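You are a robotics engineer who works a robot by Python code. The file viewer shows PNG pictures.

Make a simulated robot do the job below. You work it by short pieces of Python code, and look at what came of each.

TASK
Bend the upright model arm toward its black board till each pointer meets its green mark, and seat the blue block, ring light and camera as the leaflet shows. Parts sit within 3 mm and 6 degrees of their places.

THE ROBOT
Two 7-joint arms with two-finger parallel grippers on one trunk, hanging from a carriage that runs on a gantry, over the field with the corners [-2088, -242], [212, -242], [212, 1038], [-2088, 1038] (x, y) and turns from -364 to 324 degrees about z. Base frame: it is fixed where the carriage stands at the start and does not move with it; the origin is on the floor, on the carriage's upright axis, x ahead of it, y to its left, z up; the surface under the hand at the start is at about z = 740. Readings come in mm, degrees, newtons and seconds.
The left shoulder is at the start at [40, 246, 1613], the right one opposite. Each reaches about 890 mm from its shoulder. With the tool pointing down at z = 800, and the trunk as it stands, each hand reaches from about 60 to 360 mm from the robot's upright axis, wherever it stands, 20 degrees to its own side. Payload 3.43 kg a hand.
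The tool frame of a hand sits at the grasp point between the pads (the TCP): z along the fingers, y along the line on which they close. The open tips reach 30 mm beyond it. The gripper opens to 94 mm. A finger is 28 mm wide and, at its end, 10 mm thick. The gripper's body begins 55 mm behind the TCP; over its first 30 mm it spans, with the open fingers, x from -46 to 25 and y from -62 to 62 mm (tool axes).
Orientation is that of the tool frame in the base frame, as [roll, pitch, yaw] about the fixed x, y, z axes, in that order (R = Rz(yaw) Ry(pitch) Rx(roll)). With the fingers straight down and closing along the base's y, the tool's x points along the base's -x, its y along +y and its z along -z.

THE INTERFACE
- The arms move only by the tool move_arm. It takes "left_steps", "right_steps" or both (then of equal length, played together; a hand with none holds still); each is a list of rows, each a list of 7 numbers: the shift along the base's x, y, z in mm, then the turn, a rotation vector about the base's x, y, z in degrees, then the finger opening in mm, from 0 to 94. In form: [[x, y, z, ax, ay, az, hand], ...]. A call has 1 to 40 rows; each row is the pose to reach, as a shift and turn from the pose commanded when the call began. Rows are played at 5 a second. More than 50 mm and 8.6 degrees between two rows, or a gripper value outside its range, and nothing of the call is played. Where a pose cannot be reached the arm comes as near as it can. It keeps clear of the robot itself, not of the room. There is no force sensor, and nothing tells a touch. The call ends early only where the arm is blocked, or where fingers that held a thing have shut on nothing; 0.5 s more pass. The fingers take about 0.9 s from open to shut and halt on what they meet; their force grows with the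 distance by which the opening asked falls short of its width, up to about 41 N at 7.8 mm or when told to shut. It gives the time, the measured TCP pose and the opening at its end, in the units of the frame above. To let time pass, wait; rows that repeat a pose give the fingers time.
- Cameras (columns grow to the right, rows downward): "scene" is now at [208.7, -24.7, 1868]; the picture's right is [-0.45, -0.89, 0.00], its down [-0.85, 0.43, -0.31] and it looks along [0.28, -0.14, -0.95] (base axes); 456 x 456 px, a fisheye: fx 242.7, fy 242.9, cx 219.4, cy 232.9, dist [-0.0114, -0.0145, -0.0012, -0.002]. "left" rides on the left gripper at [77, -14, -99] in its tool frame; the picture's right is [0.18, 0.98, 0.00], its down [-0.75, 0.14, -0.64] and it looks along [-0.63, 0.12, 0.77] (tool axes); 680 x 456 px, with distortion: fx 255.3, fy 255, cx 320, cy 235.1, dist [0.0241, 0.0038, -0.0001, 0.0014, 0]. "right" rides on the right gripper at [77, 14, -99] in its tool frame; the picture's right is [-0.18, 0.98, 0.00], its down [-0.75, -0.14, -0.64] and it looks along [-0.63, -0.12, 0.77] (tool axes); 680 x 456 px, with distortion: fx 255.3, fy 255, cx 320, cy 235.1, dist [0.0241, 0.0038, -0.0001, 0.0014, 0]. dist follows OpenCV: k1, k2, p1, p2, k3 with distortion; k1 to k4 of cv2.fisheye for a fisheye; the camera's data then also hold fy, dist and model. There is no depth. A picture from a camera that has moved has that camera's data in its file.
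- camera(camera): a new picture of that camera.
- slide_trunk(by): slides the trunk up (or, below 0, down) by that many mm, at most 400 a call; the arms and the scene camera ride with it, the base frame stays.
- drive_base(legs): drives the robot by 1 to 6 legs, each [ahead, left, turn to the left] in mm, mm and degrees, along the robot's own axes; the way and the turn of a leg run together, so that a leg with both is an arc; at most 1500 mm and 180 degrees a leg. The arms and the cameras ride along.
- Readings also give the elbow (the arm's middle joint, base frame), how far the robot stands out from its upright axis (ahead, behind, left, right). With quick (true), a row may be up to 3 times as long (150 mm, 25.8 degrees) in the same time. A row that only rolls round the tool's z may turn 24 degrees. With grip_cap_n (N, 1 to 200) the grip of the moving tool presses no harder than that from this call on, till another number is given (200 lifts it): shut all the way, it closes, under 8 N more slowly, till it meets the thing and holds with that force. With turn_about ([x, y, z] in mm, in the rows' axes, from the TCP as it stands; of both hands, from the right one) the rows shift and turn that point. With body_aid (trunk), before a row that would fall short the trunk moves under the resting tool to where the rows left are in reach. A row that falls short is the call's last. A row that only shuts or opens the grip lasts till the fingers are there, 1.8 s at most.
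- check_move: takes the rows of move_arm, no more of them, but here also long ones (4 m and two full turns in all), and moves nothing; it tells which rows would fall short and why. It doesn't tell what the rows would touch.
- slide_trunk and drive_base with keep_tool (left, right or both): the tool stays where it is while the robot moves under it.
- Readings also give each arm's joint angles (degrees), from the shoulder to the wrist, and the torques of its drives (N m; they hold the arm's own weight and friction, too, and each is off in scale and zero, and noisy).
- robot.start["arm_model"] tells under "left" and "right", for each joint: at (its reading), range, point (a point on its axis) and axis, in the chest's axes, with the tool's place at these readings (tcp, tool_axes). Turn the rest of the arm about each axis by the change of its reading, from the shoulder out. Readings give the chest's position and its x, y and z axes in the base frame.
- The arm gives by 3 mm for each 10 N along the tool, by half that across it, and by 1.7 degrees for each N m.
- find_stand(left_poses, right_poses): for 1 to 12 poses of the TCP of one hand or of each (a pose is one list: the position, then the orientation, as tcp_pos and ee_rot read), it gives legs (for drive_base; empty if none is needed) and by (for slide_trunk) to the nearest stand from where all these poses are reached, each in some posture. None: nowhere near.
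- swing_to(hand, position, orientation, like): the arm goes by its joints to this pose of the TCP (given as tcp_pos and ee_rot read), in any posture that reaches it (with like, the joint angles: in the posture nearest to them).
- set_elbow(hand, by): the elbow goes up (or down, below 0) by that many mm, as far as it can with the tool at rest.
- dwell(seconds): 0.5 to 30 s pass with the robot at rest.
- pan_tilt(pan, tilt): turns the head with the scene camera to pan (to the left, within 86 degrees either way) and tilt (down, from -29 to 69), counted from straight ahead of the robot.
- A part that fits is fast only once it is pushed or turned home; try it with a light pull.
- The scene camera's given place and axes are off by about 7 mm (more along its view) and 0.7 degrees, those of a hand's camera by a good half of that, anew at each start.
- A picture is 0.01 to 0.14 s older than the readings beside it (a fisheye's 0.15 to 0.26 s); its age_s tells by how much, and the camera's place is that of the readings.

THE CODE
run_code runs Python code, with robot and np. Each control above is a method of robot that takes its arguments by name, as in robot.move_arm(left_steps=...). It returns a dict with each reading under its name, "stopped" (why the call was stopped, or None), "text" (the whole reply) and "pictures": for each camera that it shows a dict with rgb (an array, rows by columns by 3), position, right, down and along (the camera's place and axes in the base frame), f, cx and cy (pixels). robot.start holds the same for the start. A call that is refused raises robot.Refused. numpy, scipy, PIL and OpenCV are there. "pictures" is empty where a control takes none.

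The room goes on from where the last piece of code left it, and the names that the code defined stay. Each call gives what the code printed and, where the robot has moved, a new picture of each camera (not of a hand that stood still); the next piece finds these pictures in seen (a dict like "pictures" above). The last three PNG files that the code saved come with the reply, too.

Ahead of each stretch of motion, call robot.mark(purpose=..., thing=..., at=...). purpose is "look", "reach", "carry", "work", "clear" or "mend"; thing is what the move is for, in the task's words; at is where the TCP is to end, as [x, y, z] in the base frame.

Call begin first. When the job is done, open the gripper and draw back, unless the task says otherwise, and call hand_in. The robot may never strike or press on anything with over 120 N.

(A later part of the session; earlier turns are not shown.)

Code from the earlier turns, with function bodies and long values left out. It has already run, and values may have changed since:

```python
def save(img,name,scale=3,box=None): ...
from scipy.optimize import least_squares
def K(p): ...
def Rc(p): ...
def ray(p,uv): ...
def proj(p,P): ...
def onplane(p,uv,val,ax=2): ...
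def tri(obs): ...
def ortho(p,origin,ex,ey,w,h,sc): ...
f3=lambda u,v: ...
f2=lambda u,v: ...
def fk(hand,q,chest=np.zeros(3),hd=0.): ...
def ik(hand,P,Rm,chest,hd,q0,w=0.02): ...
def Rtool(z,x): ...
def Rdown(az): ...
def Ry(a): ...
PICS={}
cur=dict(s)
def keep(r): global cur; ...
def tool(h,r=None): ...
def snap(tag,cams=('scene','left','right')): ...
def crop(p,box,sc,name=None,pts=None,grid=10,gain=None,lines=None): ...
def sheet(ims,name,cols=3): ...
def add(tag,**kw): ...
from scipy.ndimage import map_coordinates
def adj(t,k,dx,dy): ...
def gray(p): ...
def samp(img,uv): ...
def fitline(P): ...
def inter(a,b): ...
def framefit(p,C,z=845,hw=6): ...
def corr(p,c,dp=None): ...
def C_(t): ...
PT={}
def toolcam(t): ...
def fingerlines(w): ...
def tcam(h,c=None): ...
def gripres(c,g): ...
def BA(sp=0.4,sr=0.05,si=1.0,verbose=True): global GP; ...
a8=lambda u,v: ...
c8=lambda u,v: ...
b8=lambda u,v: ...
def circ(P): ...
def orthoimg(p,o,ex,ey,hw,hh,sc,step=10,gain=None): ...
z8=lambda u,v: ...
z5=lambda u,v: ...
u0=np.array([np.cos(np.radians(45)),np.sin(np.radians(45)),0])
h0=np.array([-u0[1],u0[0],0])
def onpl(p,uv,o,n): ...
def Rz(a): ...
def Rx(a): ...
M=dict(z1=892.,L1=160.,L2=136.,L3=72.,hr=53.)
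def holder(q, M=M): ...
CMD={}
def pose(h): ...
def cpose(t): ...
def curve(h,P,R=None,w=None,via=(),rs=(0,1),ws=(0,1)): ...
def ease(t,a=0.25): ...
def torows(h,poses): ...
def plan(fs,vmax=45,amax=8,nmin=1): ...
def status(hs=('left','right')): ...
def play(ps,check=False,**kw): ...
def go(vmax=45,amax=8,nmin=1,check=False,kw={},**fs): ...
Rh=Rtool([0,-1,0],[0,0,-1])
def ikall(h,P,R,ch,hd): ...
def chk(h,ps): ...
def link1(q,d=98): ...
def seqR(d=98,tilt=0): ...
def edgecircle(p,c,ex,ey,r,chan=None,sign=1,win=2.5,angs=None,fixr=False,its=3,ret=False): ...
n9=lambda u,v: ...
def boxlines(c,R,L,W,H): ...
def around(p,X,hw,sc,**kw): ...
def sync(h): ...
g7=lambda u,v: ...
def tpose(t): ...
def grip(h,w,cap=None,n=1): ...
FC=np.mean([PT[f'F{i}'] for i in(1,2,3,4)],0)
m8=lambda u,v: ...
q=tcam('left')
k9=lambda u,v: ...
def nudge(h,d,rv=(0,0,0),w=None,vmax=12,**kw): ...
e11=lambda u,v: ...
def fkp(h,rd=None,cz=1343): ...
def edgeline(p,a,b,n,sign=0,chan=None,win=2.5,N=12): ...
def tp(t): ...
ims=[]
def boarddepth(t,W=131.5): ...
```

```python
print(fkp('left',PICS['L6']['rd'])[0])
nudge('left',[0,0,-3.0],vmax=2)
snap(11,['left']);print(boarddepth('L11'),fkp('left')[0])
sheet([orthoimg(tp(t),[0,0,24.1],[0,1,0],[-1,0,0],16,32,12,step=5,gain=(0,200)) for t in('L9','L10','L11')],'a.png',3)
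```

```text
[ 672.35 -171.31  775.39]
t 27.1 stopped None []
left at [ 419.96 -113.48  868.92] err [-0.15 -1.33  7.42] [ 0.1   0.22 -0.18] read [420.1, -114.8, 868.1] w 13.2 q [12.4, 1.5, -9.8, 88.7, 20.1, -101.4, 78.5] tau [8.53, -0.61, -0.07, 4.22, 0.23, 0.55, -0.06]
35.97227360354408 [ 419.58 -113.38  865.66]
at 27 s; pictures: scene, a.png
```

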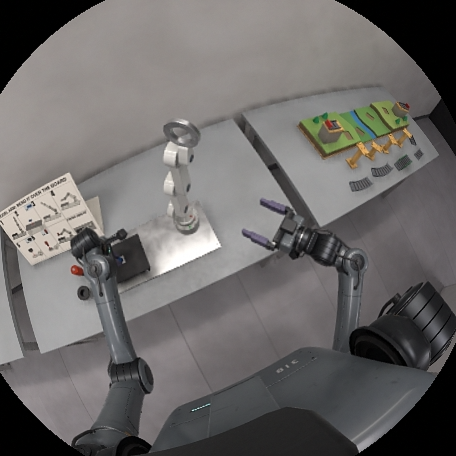

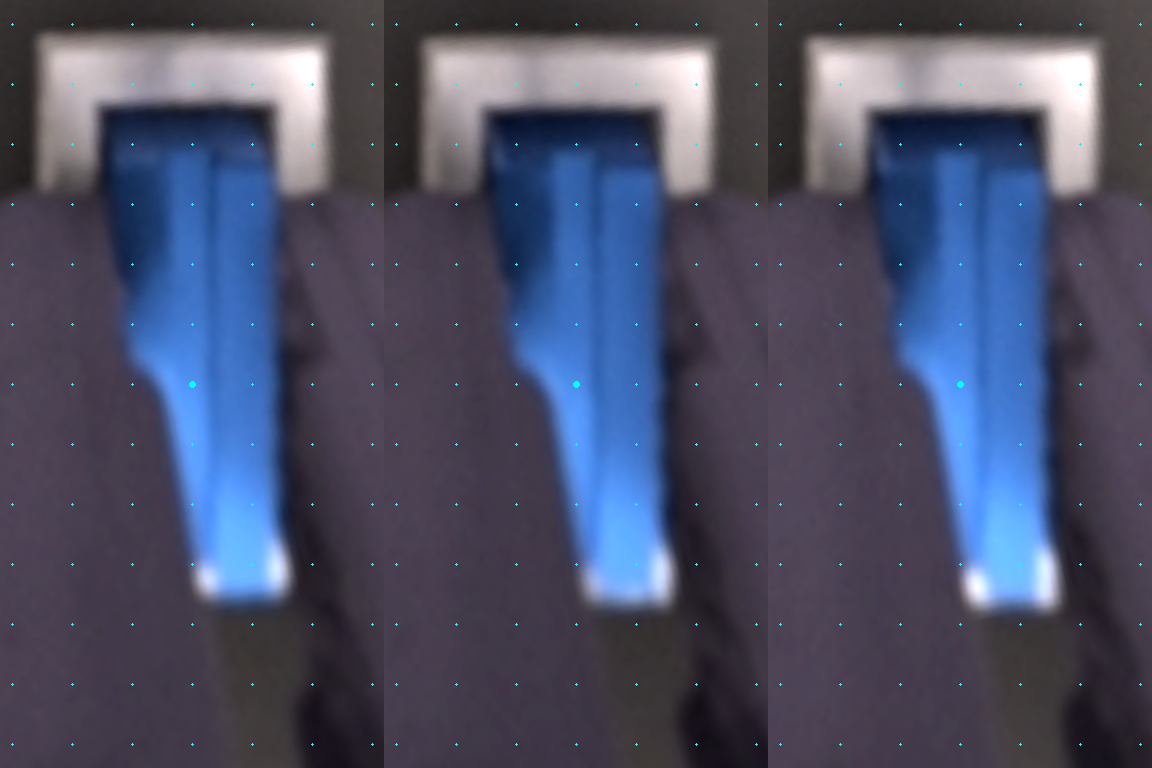

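```python
P0,R0_,_=CMD['left']
play({'left':[(P0+[0,0,d],R0_,0) for d in(3,5.5,7,8.5,10,11)]},grip_cap_n=2)
snap(12,['left']);print(boarddepth('L12'),fkp('left')[0])
sheet([orthoimg(tp(t),[0,0,24.1],[0,1,0],[-1,0,0],16,32,12,step=5,gain=(0,200)) for t in('L8','L11','L12')],'a.png',3)
```

```text
t 28.7 stopped None []
left at [ 422.1  -112.73  873.37] err [ 1.99 -0.58  0.87] [ 0.09 -0.04 -0.14] read [421.0, -111.3, 872.2] w 13.0 q [12.6, 2.1, -10.4, 89.5, 20.2, -102.4, 78.9] tau [14.06, -1.41, -0.41, 8.7, 0.18, 0.06, 0.04]
40.73234078775151 [ 420.66 -113.38  871.69]
at 29 s; pictures: scene, left, a.png
```

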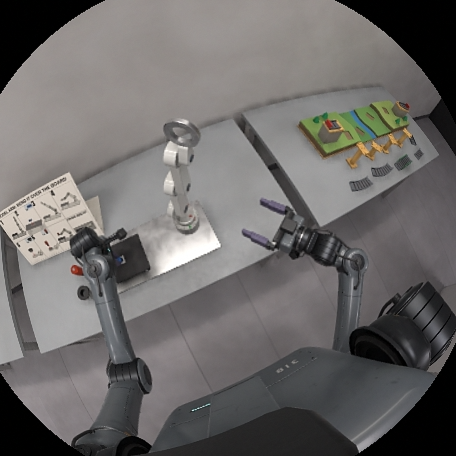

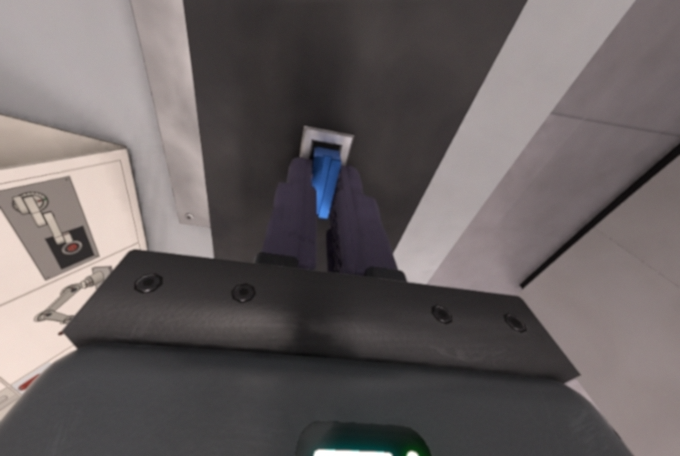

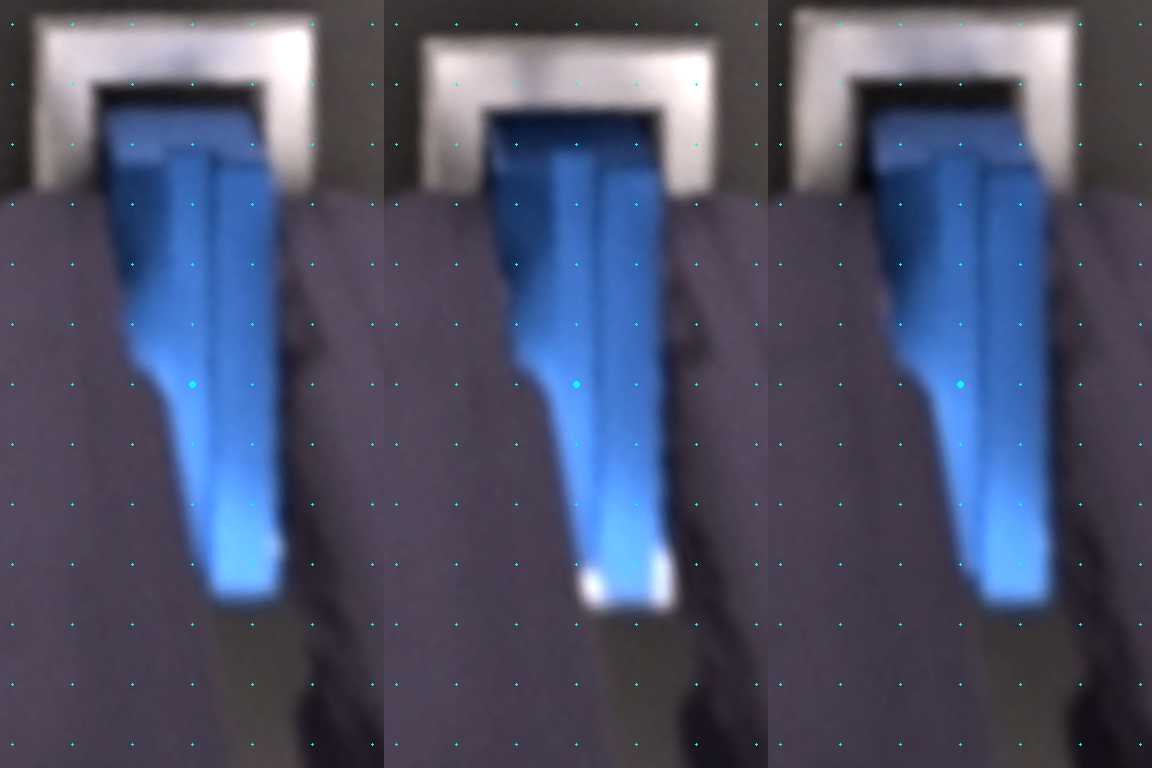

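```python
P0,R0_,_=CMD['left']
play({'left':[(P0+[-0.7,-0.8,d],R0_,0) for d in(-0.5,-3,-5.5,-8)]},grip_cap_n=16)
snap(13,['left']);print(boarddepth('L13'),fkp('left')[0])
sheet([orthoimg(tp(t),[0,0,24.1],[0,1,0],[-1,0,0],16,32,12,step=5,gain=(0,200)) for t in('L9','L11','L13')],'a.png',3)
```

```text
t 29.7 stopped None []
left at [ 420.28 -113.27  866.29] err [ 0.87 -0.32  1.79] [ 0.12  0.03 -0.13] read [419.1, -114.3, 866.2] w 12.8 q [12.5, 1.7, -10.2, 88.6, 20.2, -101.4, 78.6] tau [10.82, -1.25, -0.1, 6.74, 0.26, 0.43, 0.03]
35.31931577051769 [ 419.31 -113.67  865.6 ]
at 30 s; pictures: scene, left, a.png
```

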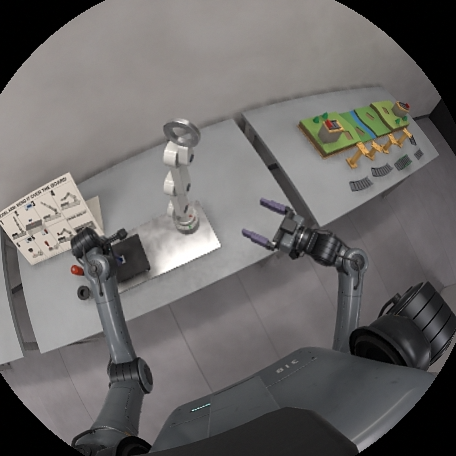

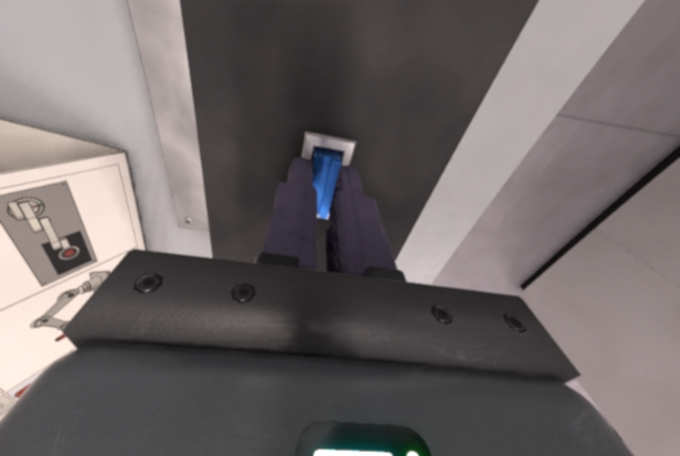

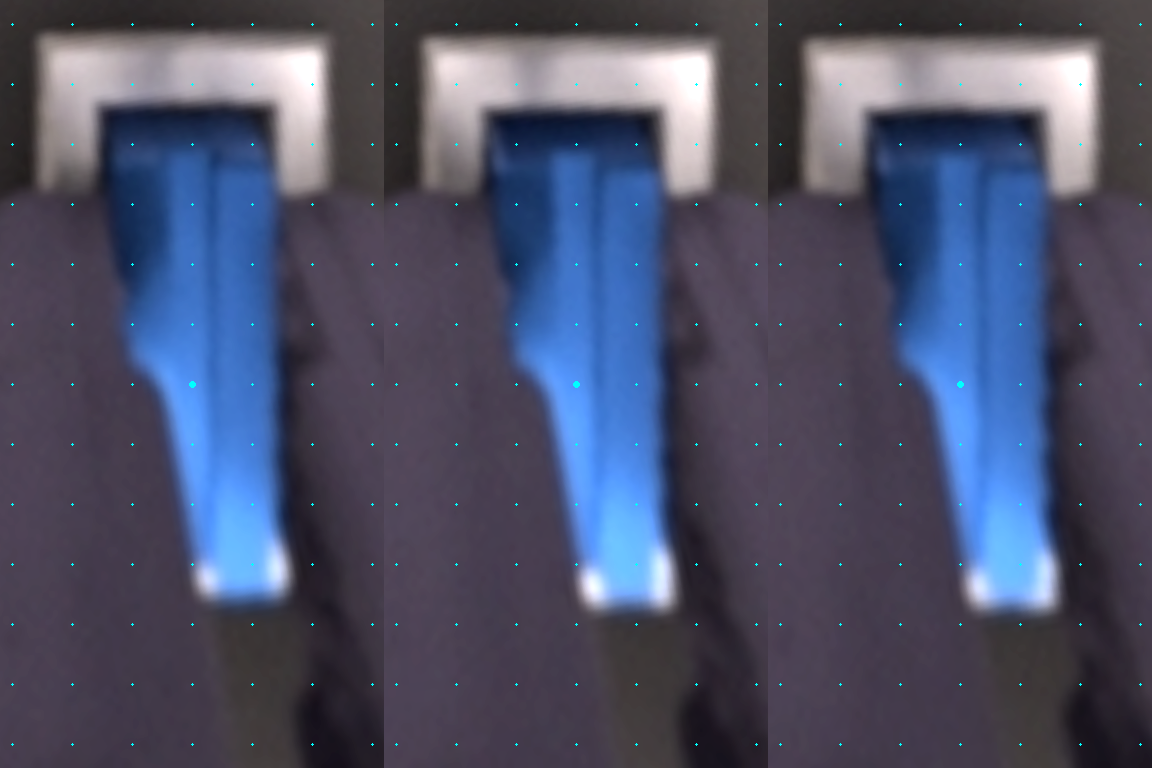

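```python
robot.mark(purpose='clear',thing='blue block',at=[419,-113,900])
P0,R0_,_=CMD['left']
play({'left':[(P0+[0,0,1.5],R0_,34)]*3+[(P0+[0,0,d],R0_,40) for d in(6,18,32,40)]})
snap(14,['left'])
sheet([orthoimg(C_('L14'),[419,-114,z],[0,1,0],[1,0,0],20,34,12,step=5,gain=(0,230)) for z in(835.8,842)],'a.png',2)
```

```text
t 31.5 stopped None []
left at [ 419.74 -112.7   904.09] err [ 0.33  0.26 -0.41] [ 0.09 -0.05 -0.19] read [419.7, -113.8, 904.1] w 39.4 q [13.4, 2.7, -10.2, 93.8, 16.9, -107.2, 82.1] tau [14.72, -1.36, -0.24, 8.85, 0.26, -0.04, 0.0]
at 32 s; pictures: scene, left, a.png
```

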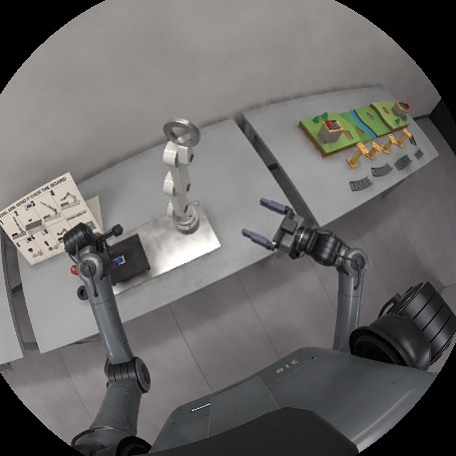

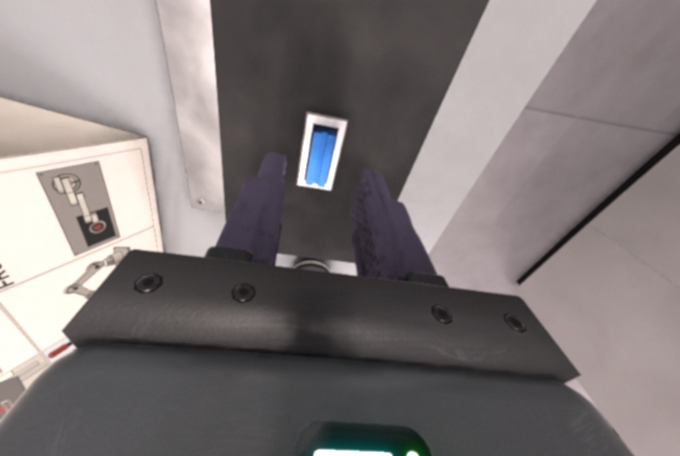

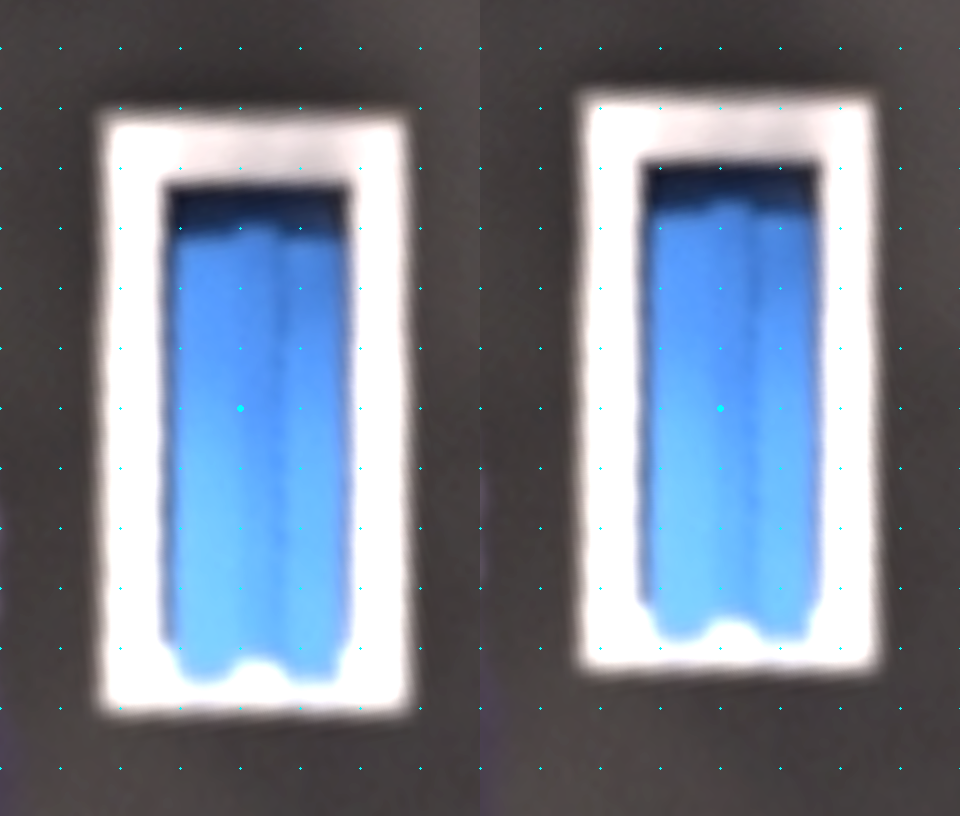

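```python
Kp=np.array([PT[f'K{k}'] for k in(-4,-3,-2,-1,1,2,3,4,5)]);ka=np.radians(90+15*np.array([-4,-3,-2,-1,1,2,3,4,5]))
r_=least_squares(lambda x:(x[:2]+x[2]*np.c_[np.cos(ka+x[3]),np.sin(ka+x[3])]-Kp[:,:2]).ravel(),[143,-167,42,0]);print(r_.x,np.degrees(r_.x[3]))
BX=np.array([r_.x[0],r_.x[1],0])
for k in('Gs','Ge','Gw'): print(k,(PT[k]-BX)@u0,(PT[k]-BX)@h0,PT[k][2])
M.update(z1=888.5,L1=160.,L2=140.,L3=75.,hr=53.)
def gR(q,d=108,h=13):
    P,R=link1(q,d);return P+R[:,1]*h,R@Rh
sync('right');sync('left')
P,R=gR((45,0))
fr=curve('right',P,R,80,via=[P+h0*120],rs=(0,.6))
fl=curve('left',[432,-5,925],Rdown(-85),60)
ps=plan(dict(left=fl,right=fr),vmax=30)
play(ps,check=True)
print(chk('right',ps['right'][1::2]+[ps['right'][-1]]+[(*gR(q),0) for q in[(37,0),(30,0),(22,0),(15,0),(7,0),(0,0),(0,8),(0,16),(0,24),(0,32)]]))
```

```text
[ 142.59 -166.99   41.89   -0.01] -0.38569274356782923
Gs 0.24795540692153886 11.079928298387658 888.1789035141868
Ge 0.33542500136578024 39.16083940510678 1048.7393133552291
Gw 0.6299668619774742 62.82679064217339 1189.5910696911835
15 left hand would fall short: row 12, 13, 14, 15 (row 12: the arm would meet the robot's body; short by 4.0 mm and 3.0 degrees; another posture of the arm reaches the last pose; with body_aid the robot looks for a place from which the rows are in reach)
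every row is in reach
at 32 s; pictures: scene
```

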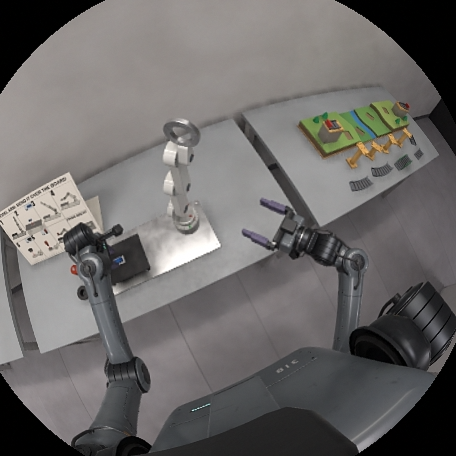

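```python
def gL(q,tilt=0,back=22):
    P,R=holder(np.array(q,float));Rg=R@Rx(tilt)@Rh;return P-Rg[:,2]*back,Rg
fl=curve('left',[436,-20,935],Rdown(-88)@Ry(-25),60)
ps=plan(dict(left=fl,right=fr),vmax=30)
play(ps,check=True)
for tilt in(0,15,30,-15):
    pre=gL((0,30,0,0),tilt,95)
    print(tilt,pre[0],chk('left',ps['left']+[(*pre,50)]+[(*gL((0,30,90*a,-30*a),tilt),0) for a in np.linspace(0,1,10)]))
```

```text
16 every row is in reach
0 [ 330.09  -18.99 1213.26] left hand would fall short: row 17, 18 (row 17: joint 4, 5 at its end (1 is at the shoulder); short by 145.0 mm and 37.0 degrees; another posture of the arm reaches the last pose; with body_aid the robot looks for a place from which the rows are in reach)
15 [ 342.38  -22.23 1234.55] left hand would fall short: row 17, 18, 19, 20, 21, 22, 23, 24, 25, 26, 27 (row 17: the arm would meet the robot's body; short by 180.0 mm and 36.0 degrees; another posture of the arm reaches the last pose; with body_aid the robot looks for a place from which the rows are in reach)
30 [ 353.84  -31.72 1254.4 ] left hand would fall short: row 17, 18, 20, 21, 22, 23, 24, 25, 26, 27 (row 17: joint 4 at its end (1 is at the shoulder); short by 174.0 mm and 27.0 degrees; another posture of the arm reaches the last pose; with body_aid the robot looks for a place from which the rows are in reach)
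-15 [ 317.79  -22.23 1191.97] every row is in reach
at 32 s; pictures: scene
```

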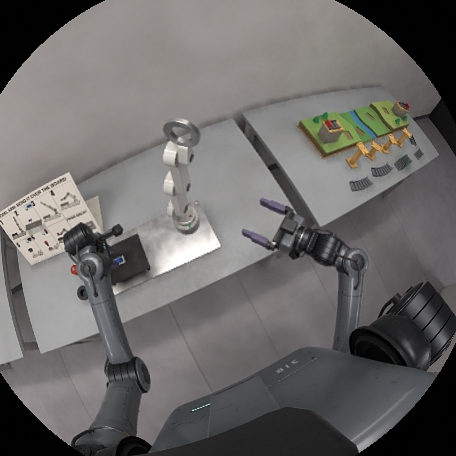

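```python
robot.mark(purpose='reach',thing='model arm',at=[float(v) for v in gR((45,0))[0]])
play(ps)
snap(15)
def link1lines(q):
    P,R=link1(q,0);return [np.array([[sg*27,h,0],[sg*21,h,160]])@R.T+P for sg in(-1,1) for h in(-13,10.5)]
crop(C_('R15'),(180,0,520,330),3.5,'a.png',lines=link1lines((45,0)),grid=20)
around(C_('L15'),FC,40,14,name='b.png')
```

```text
t 35.3 stopped None []
left at [436.85 -21.   935.93] err [ 0.85 -1.    0.93] [-0.23  0.04 -0.16] read [436.9, -22.4, 934.2] w 59.7 q [-15.5, 1.9, 0.3, 126.5, -15.4, -85.7, 17.2] tau [5.83, -0.33, -1.0, 8.88, 0.48, 0.36, 0.09]
right at [ 133.16 -157.31  996.37] err [-0.24  0.49 -0.13] [ 0.25 -0.2   0.3 ] read [133.2, -157.5, 995.7] w 79.0 q [0.2, -11.0, 14.7, 93.7, -58.9, -9.7, -4.3] tau [9.65, -3.13, -2.82, 8.15, -0.13, 1.11, -0.04]
at 35 s; pictures: scene, right, left, a.png, b.png
```

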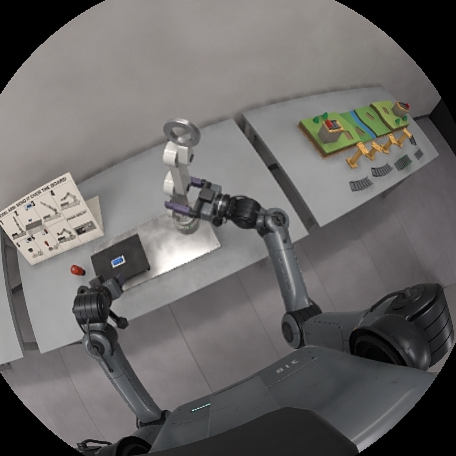

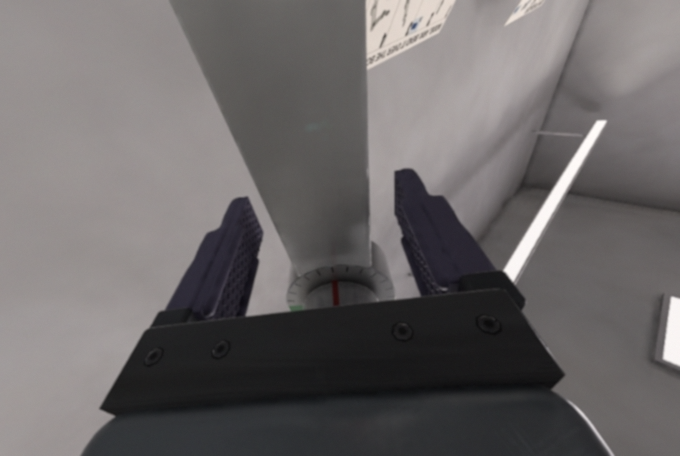

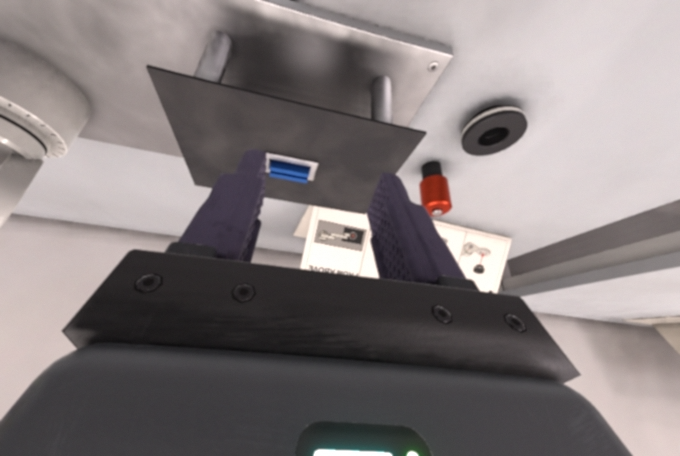

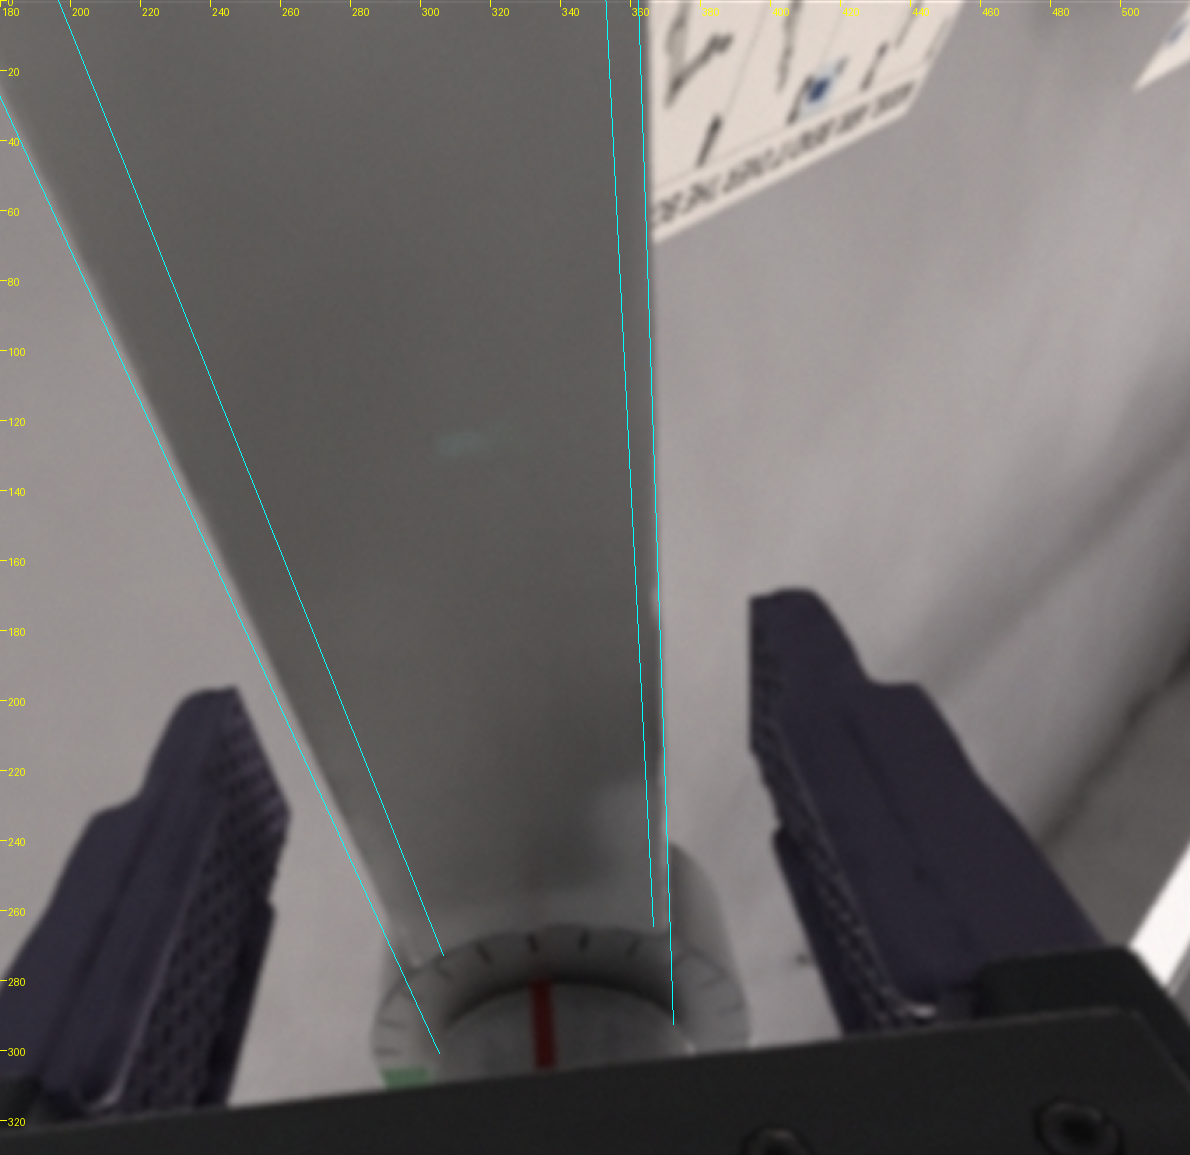

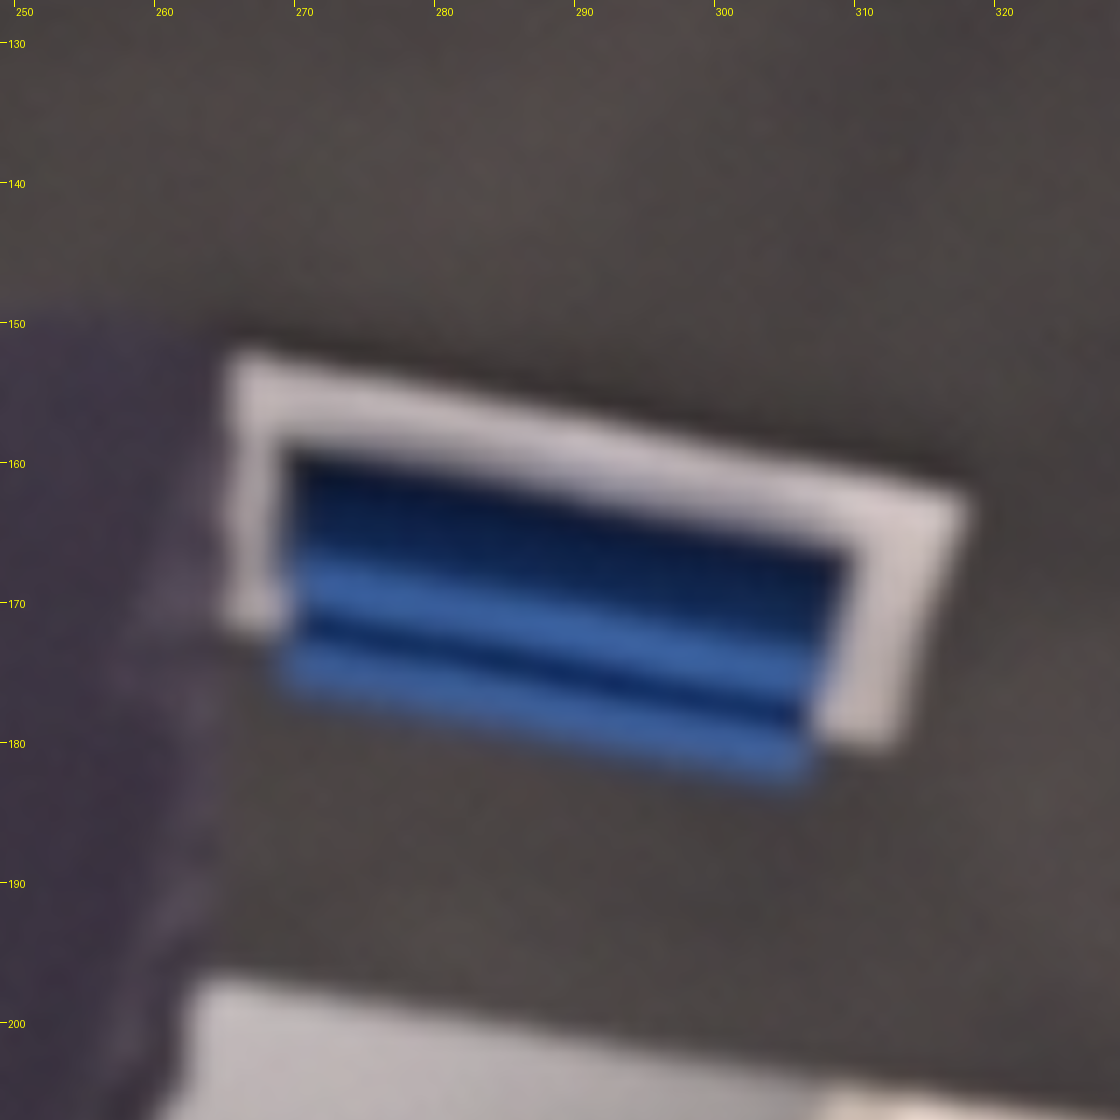

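```python
u,v=np.round(proj(C_('L15'),FC)).astype(int);w14=lambda a,b:(u-40+a/14,v-40+b/14)
p=C_('L15');print(p['position'])
fi=onplane(p,[w14(285,447),w14(850,556)],835.8);fo=onplane(p,[w14(245,635),w14(860,749)],835.8);print('inner near',fi,'outer far',fo)
yc=(fi[:,1].mean()+fo[:,1].mean())/2+2.5
print('yc',yc,'outer foot z',onplane(p,[w14(235,347),w14(965,490)],yc+12.7,1))
print('block near top',onplane(p,[w14(310,556),w14(800,655)],yc+6.8,1),'far top',onplane(p,[w14(295,692),w14(790,787)],yc-6.8,1))
sheet([crop(p,(450,85,540,165),8),crop(p,(395,150,485,230),8)],'a.png',2)
```

```text
[419.28  81.63 994.08]
inner near [[ 399.86 -109.05  835.8 ]
 [ 437.31 -108.87  835.8 ]] outer far [[ 397.59 -129.48  835.8 ]
 [ 441.53 -129.34  835.8 ]]
yc -116.6878920834267 outer foot z [[ 396.11 -103.99  832.88]
 [ 443.94 -103.99  832.64]]
block near top [[ 402.65 -109.89  843.4 ]
 [ 434.85 -109.89  843.82]] far top [[ 402.18 -123.49  844.18]
 [ 436.35 -123.49  844.46]]
at 35 s; pictures: a.png
```

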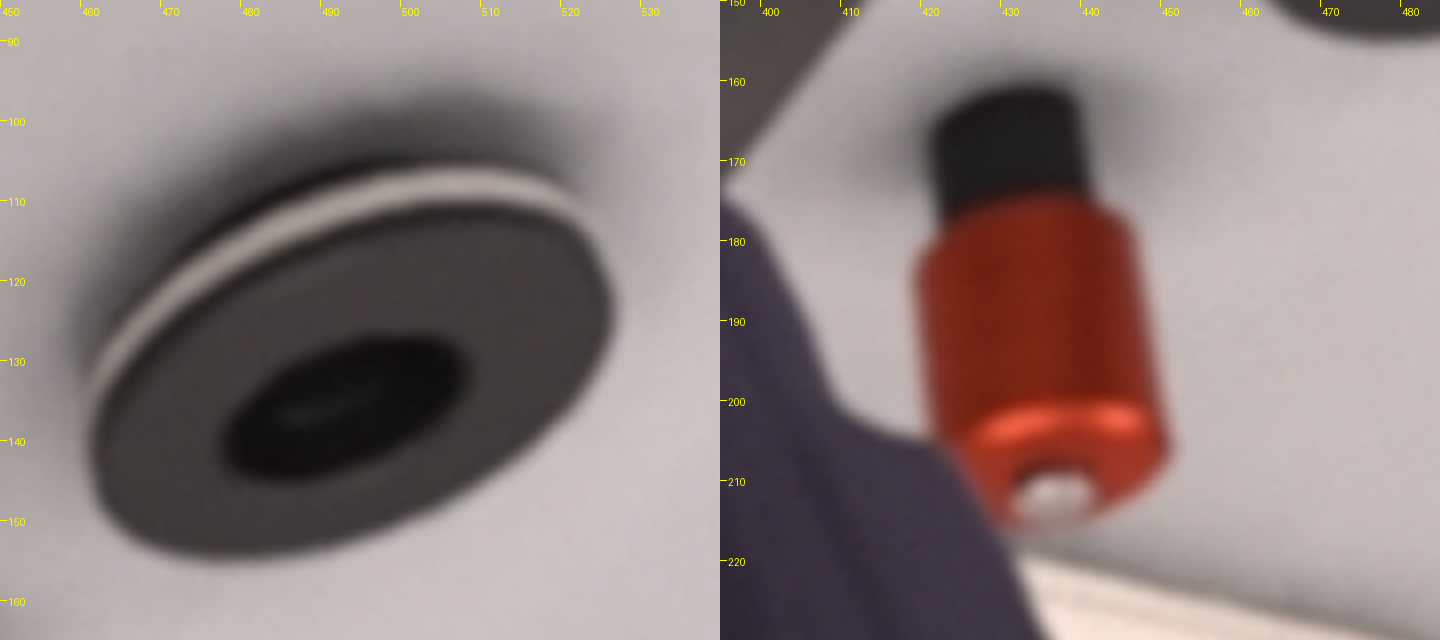

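```python
robot.mark(purpose='work',thing='blue block',at=[419.4,-113,869])
go(left=curve('left',[419.4,-113.1,869.3],Rdown(0),28,via=[[419.4,-113.1,925]],rs=(0,.7),ws=(0,.6)),vmax=30)
snap(16,['left']);print(boarddepth('L16'),fkp('left')[0])
sheet([orthoimg(tp(t),[0,0,24.1],[0,1,0],[-1,0,0],20,32,12,step=5,gain=(0,200)) for t in('L13','L16')],'a.png',2)
```

```text
t 39.9 stopped None []
left at [ 419.57 -112.77  868.72] err [ 0.17  0.33 -0.58] [ 0.24  0.03 -0.07] read [419.7, -113.2, 869.0] w 29.8 q [12.5, 1.6, -9.8, 89.0, 18.9, -101.8, 79.8] tau [14.64, -1.69, -0.52, 9.27, 0.18, 0.07, 0.0]
37.0350951570977 [ 419.28 -113.84  868.27]
at 40 s; pictures: scene, left, a.png
```

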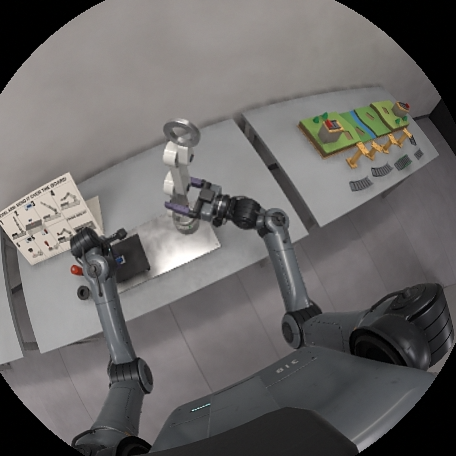

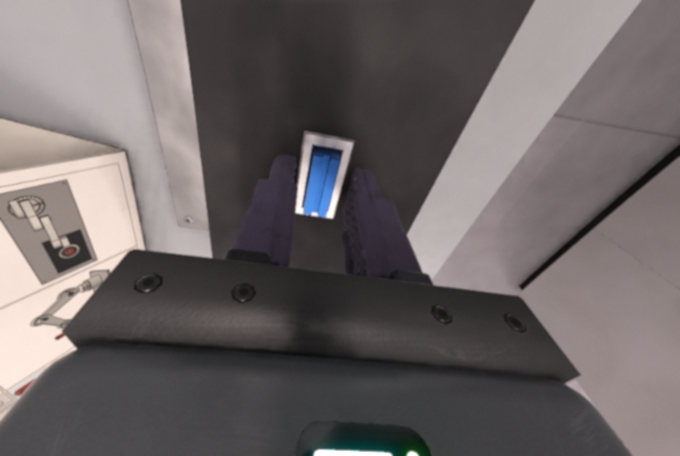

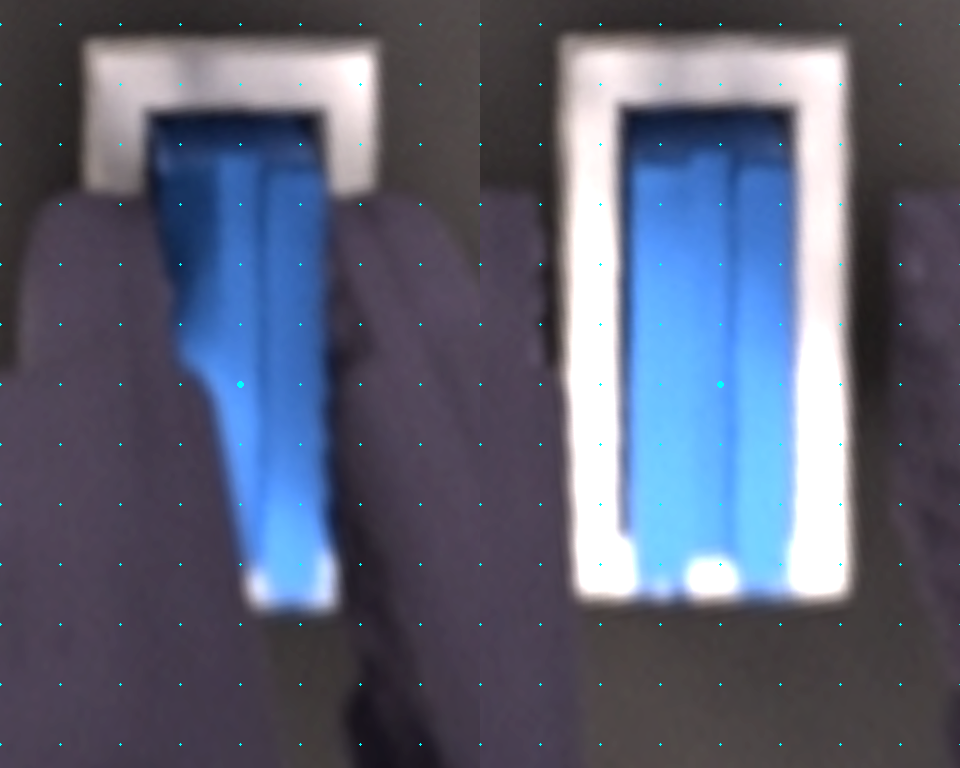

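```python
grip('left',0,1)
if cur['left_grip_width']>15: keep(robot.dwell(seconds=1.0));print(cur['left_grip_width'])
snap(17,['left'])
if cur['left_grip_width']<15:
    nudge('left',[0,-0.2,4],vmax=2)
snap(18,['left']);print(boarddepth('L18'),fkp('left')[0])
sheet([orthoimg(tp(t),[0,0,24.1],[0,1,0],[-1,0,0],16,32,12,step=5,gain=(0,200)) for t in('L16','L17','L18')],'a.png',3)
```

```text
t 42.7 stopped None []
left at [ 419.45 -112.94  868.9 ] err [ 0.05  0.16 -0.4 ] [ 0.21  0.04 -0.07] read [419.6, -113.4, 869.1] w 13.2 q [12.5, 1.6, -9.8, 89.0, 18.9, -101.8, 79.8] tau [14.34, -1.75, -0.25, 8.97, 0.23, 0.08, -0.03]
t 43.6 stopped None []
left at [ 418.86 -113.88  872.67] err [-0.54 -0.58 -0.63] [ 0.18 -0.01 -0.14] read [419.3, -114.6, 872.3] w 13.2 q [12.8, 1.8, -10.0, 89.4, 19.0, -102.4, 79.9] tau [14.79, -1.97, -0.38, 8.73, 0.21, -0.07, 0.09]
41.07041666008929 [ 419.47 -115.21  872.98]
at 44 s; pictures: scene, left, a.png
```

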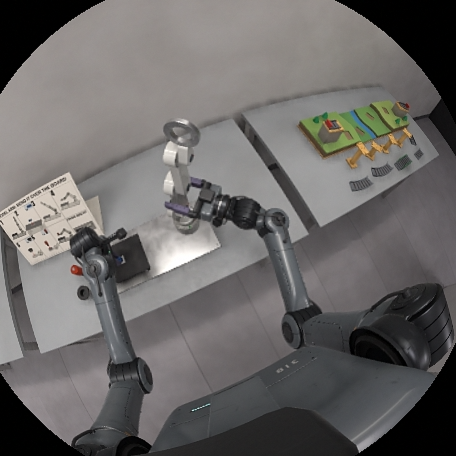

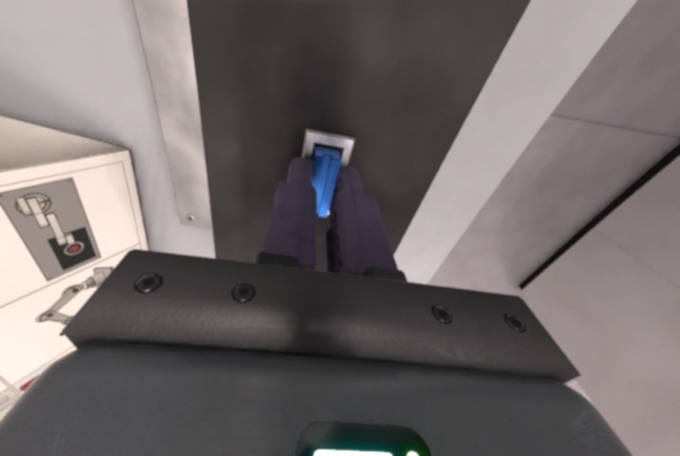

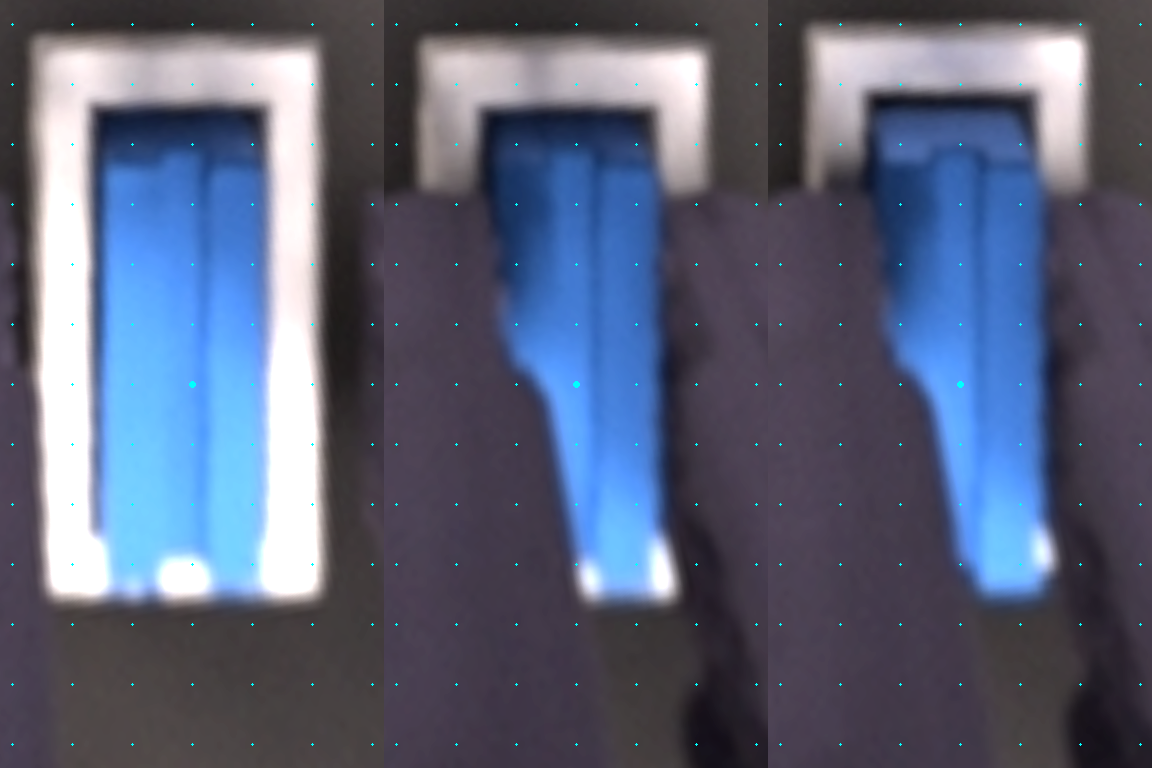

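```python
P0,R0_,_=CMD['left']
play({'left':[(P0+[0,0,d],R0_,0) for d in(4,11,14,11,4,0,-2.5,-5,-8,-11,-14)]},grip_cap_n=200)
snap(19,['left']);print(boarddepth('L19'),fkp('left')[0])
sheet([orthoimg(tp(t),[0,0,24.1],[0,1,0],[-1,0,0],16,32,12,step=5,gain=(0,200)) for t in('L13','L17','L19')],'a.png',3)
```

```text
t 46.0 stopped None []
left at [ 418.84 -113.26  869.34] err [-0.56  0.04 10.04] [ 0.32  0.1  -0.08] read [419.6, -115.0, 868.4] w 12.3 q [12.8, 1.5, -9.9, 88.6, 19.2, -101.8, 79.6] tau [8.08, -1.12, -0.45, 1.78, 0.22, 1.94, 0.01]
37.06257437668616 [ 418.24 -115.2   868.22]
at 46 s; pictures: scene, right, left, a.png
```

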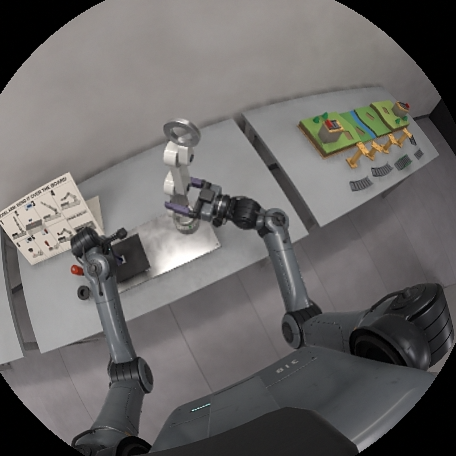

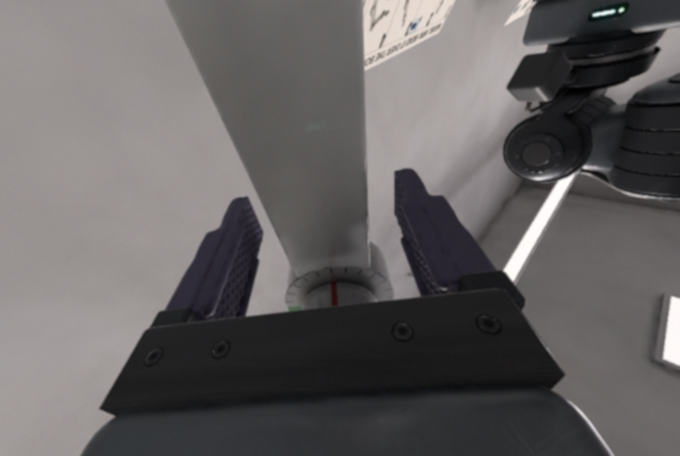

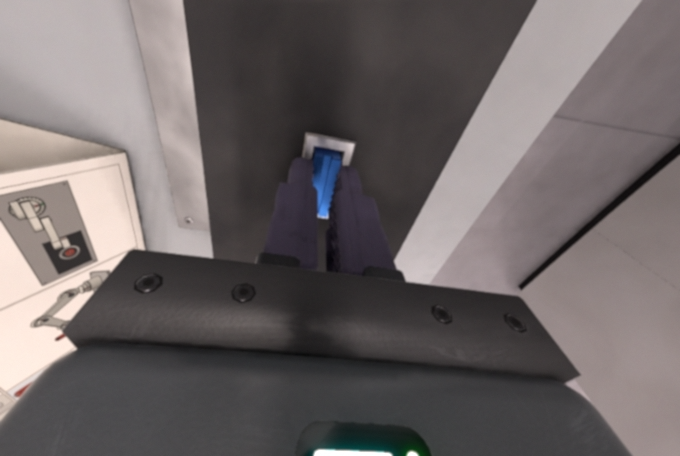

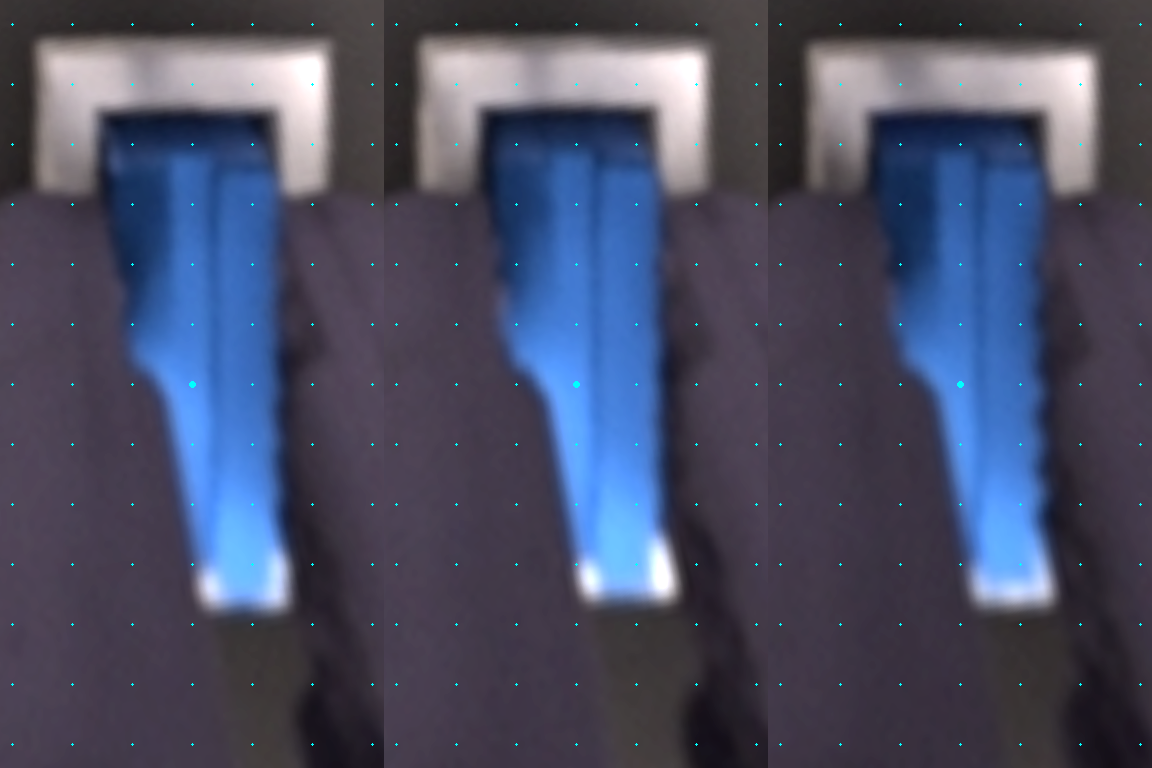

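```python
robot.mark(purpose='clear',thing='blue block',at=[430,-15,965])
P0,R0_,_=CMD['left'];keepc=list(CMD['left'])
first=[(P0+[0,0,5],R0_,0),(P0+[0,0,9],R0_,30),(P0+[0,0,9.5],R0_,30),(P0+[0,0,10],R0_,30),(P0+[0,0,12],R0_,30)]
CMD['left']=list(first[-1])
rest=plan({'left':curve('left',[430,-15,965],Rdown(-112)@Ry(-35),60,via=[[419.4,-113,945]],rs=(.2,1))},vmax=30)['left']
CMD['left']=keepc
t=chk('left',first+rest);print(len(first+rest),t)
if t.startswith('every'):
    play({'left':first+rest});snap(20)
    sheet([around(C_('L20'),FC,40,8),around(C_('L20'),BX+[0,0,830],64,5)],'a.png',2)
```

```text
30 left hand would fall short: row 28, 29, 30 (row 28: the arm would meet the robot's body; short by 3.0 mm and 3.0 degrees; another posture of the arm reaches the last pose; with body_aid the robot looks for a place from which the rows are in reach)
at 46 s; pictures: scene
```

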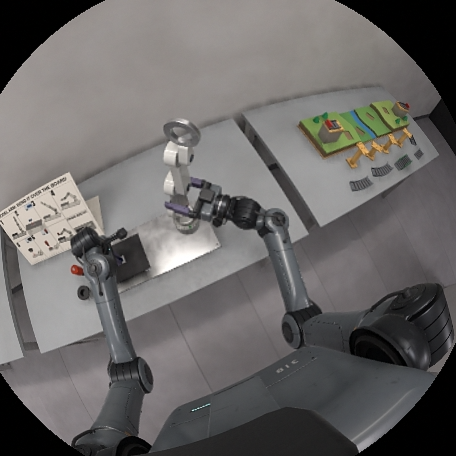

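```python
for Pq,az,tl in[([415,-20,955],-103,32),([415,-25,945],-98,28),([425,-25,940],-92,25)]:
    CMD['left']=list(first[-1])
    rest=plan({'left':curve('left',Pq,Rdown(az)@Ry(-tl),60,via=[[419.4,-113,945]],rs=(.12,1))},vmax=30,amax=8.4)['left']
    CMD['left']=keepc
    t=chk('left',first+rest);print(len(first+rest),t)
    if t.startswith('every'):
        robot.mark(purpose='clear',thing='blue block',at=Pq)
        play({'left':first+rest});snap(20)
        sheet([around(C_('L20'),FC,40,8),around(C_('L20'),BX+[0,0,830],64,5)],'a.png',2);break
```

```text
25 left hand would fall short: row 25 (row 25: the arm would meet the robot's body; short by 3.0 mm and 3.0 degrees; another posture of the arm reaches the last pose; with body_aid the robot looks for a place from which the rows are in reach)
24 every row is in reach
t 51.3 stopped None []
left at [415.32 -26.55 945.45] err [ 0.32 -1.55  0.45] [-0.16  0.01 -0.03] read [415.7, -26.8, 944.3] w 59.3 q [-15.4, -7.1, 4.9, 127.3, -22.6, -83.7, 6.1] tau [5.96, -1.31, -2.12, 9.04, 0.29, 0.4, 0.06]
at 51 s; pictures: scene, left, a.png
```

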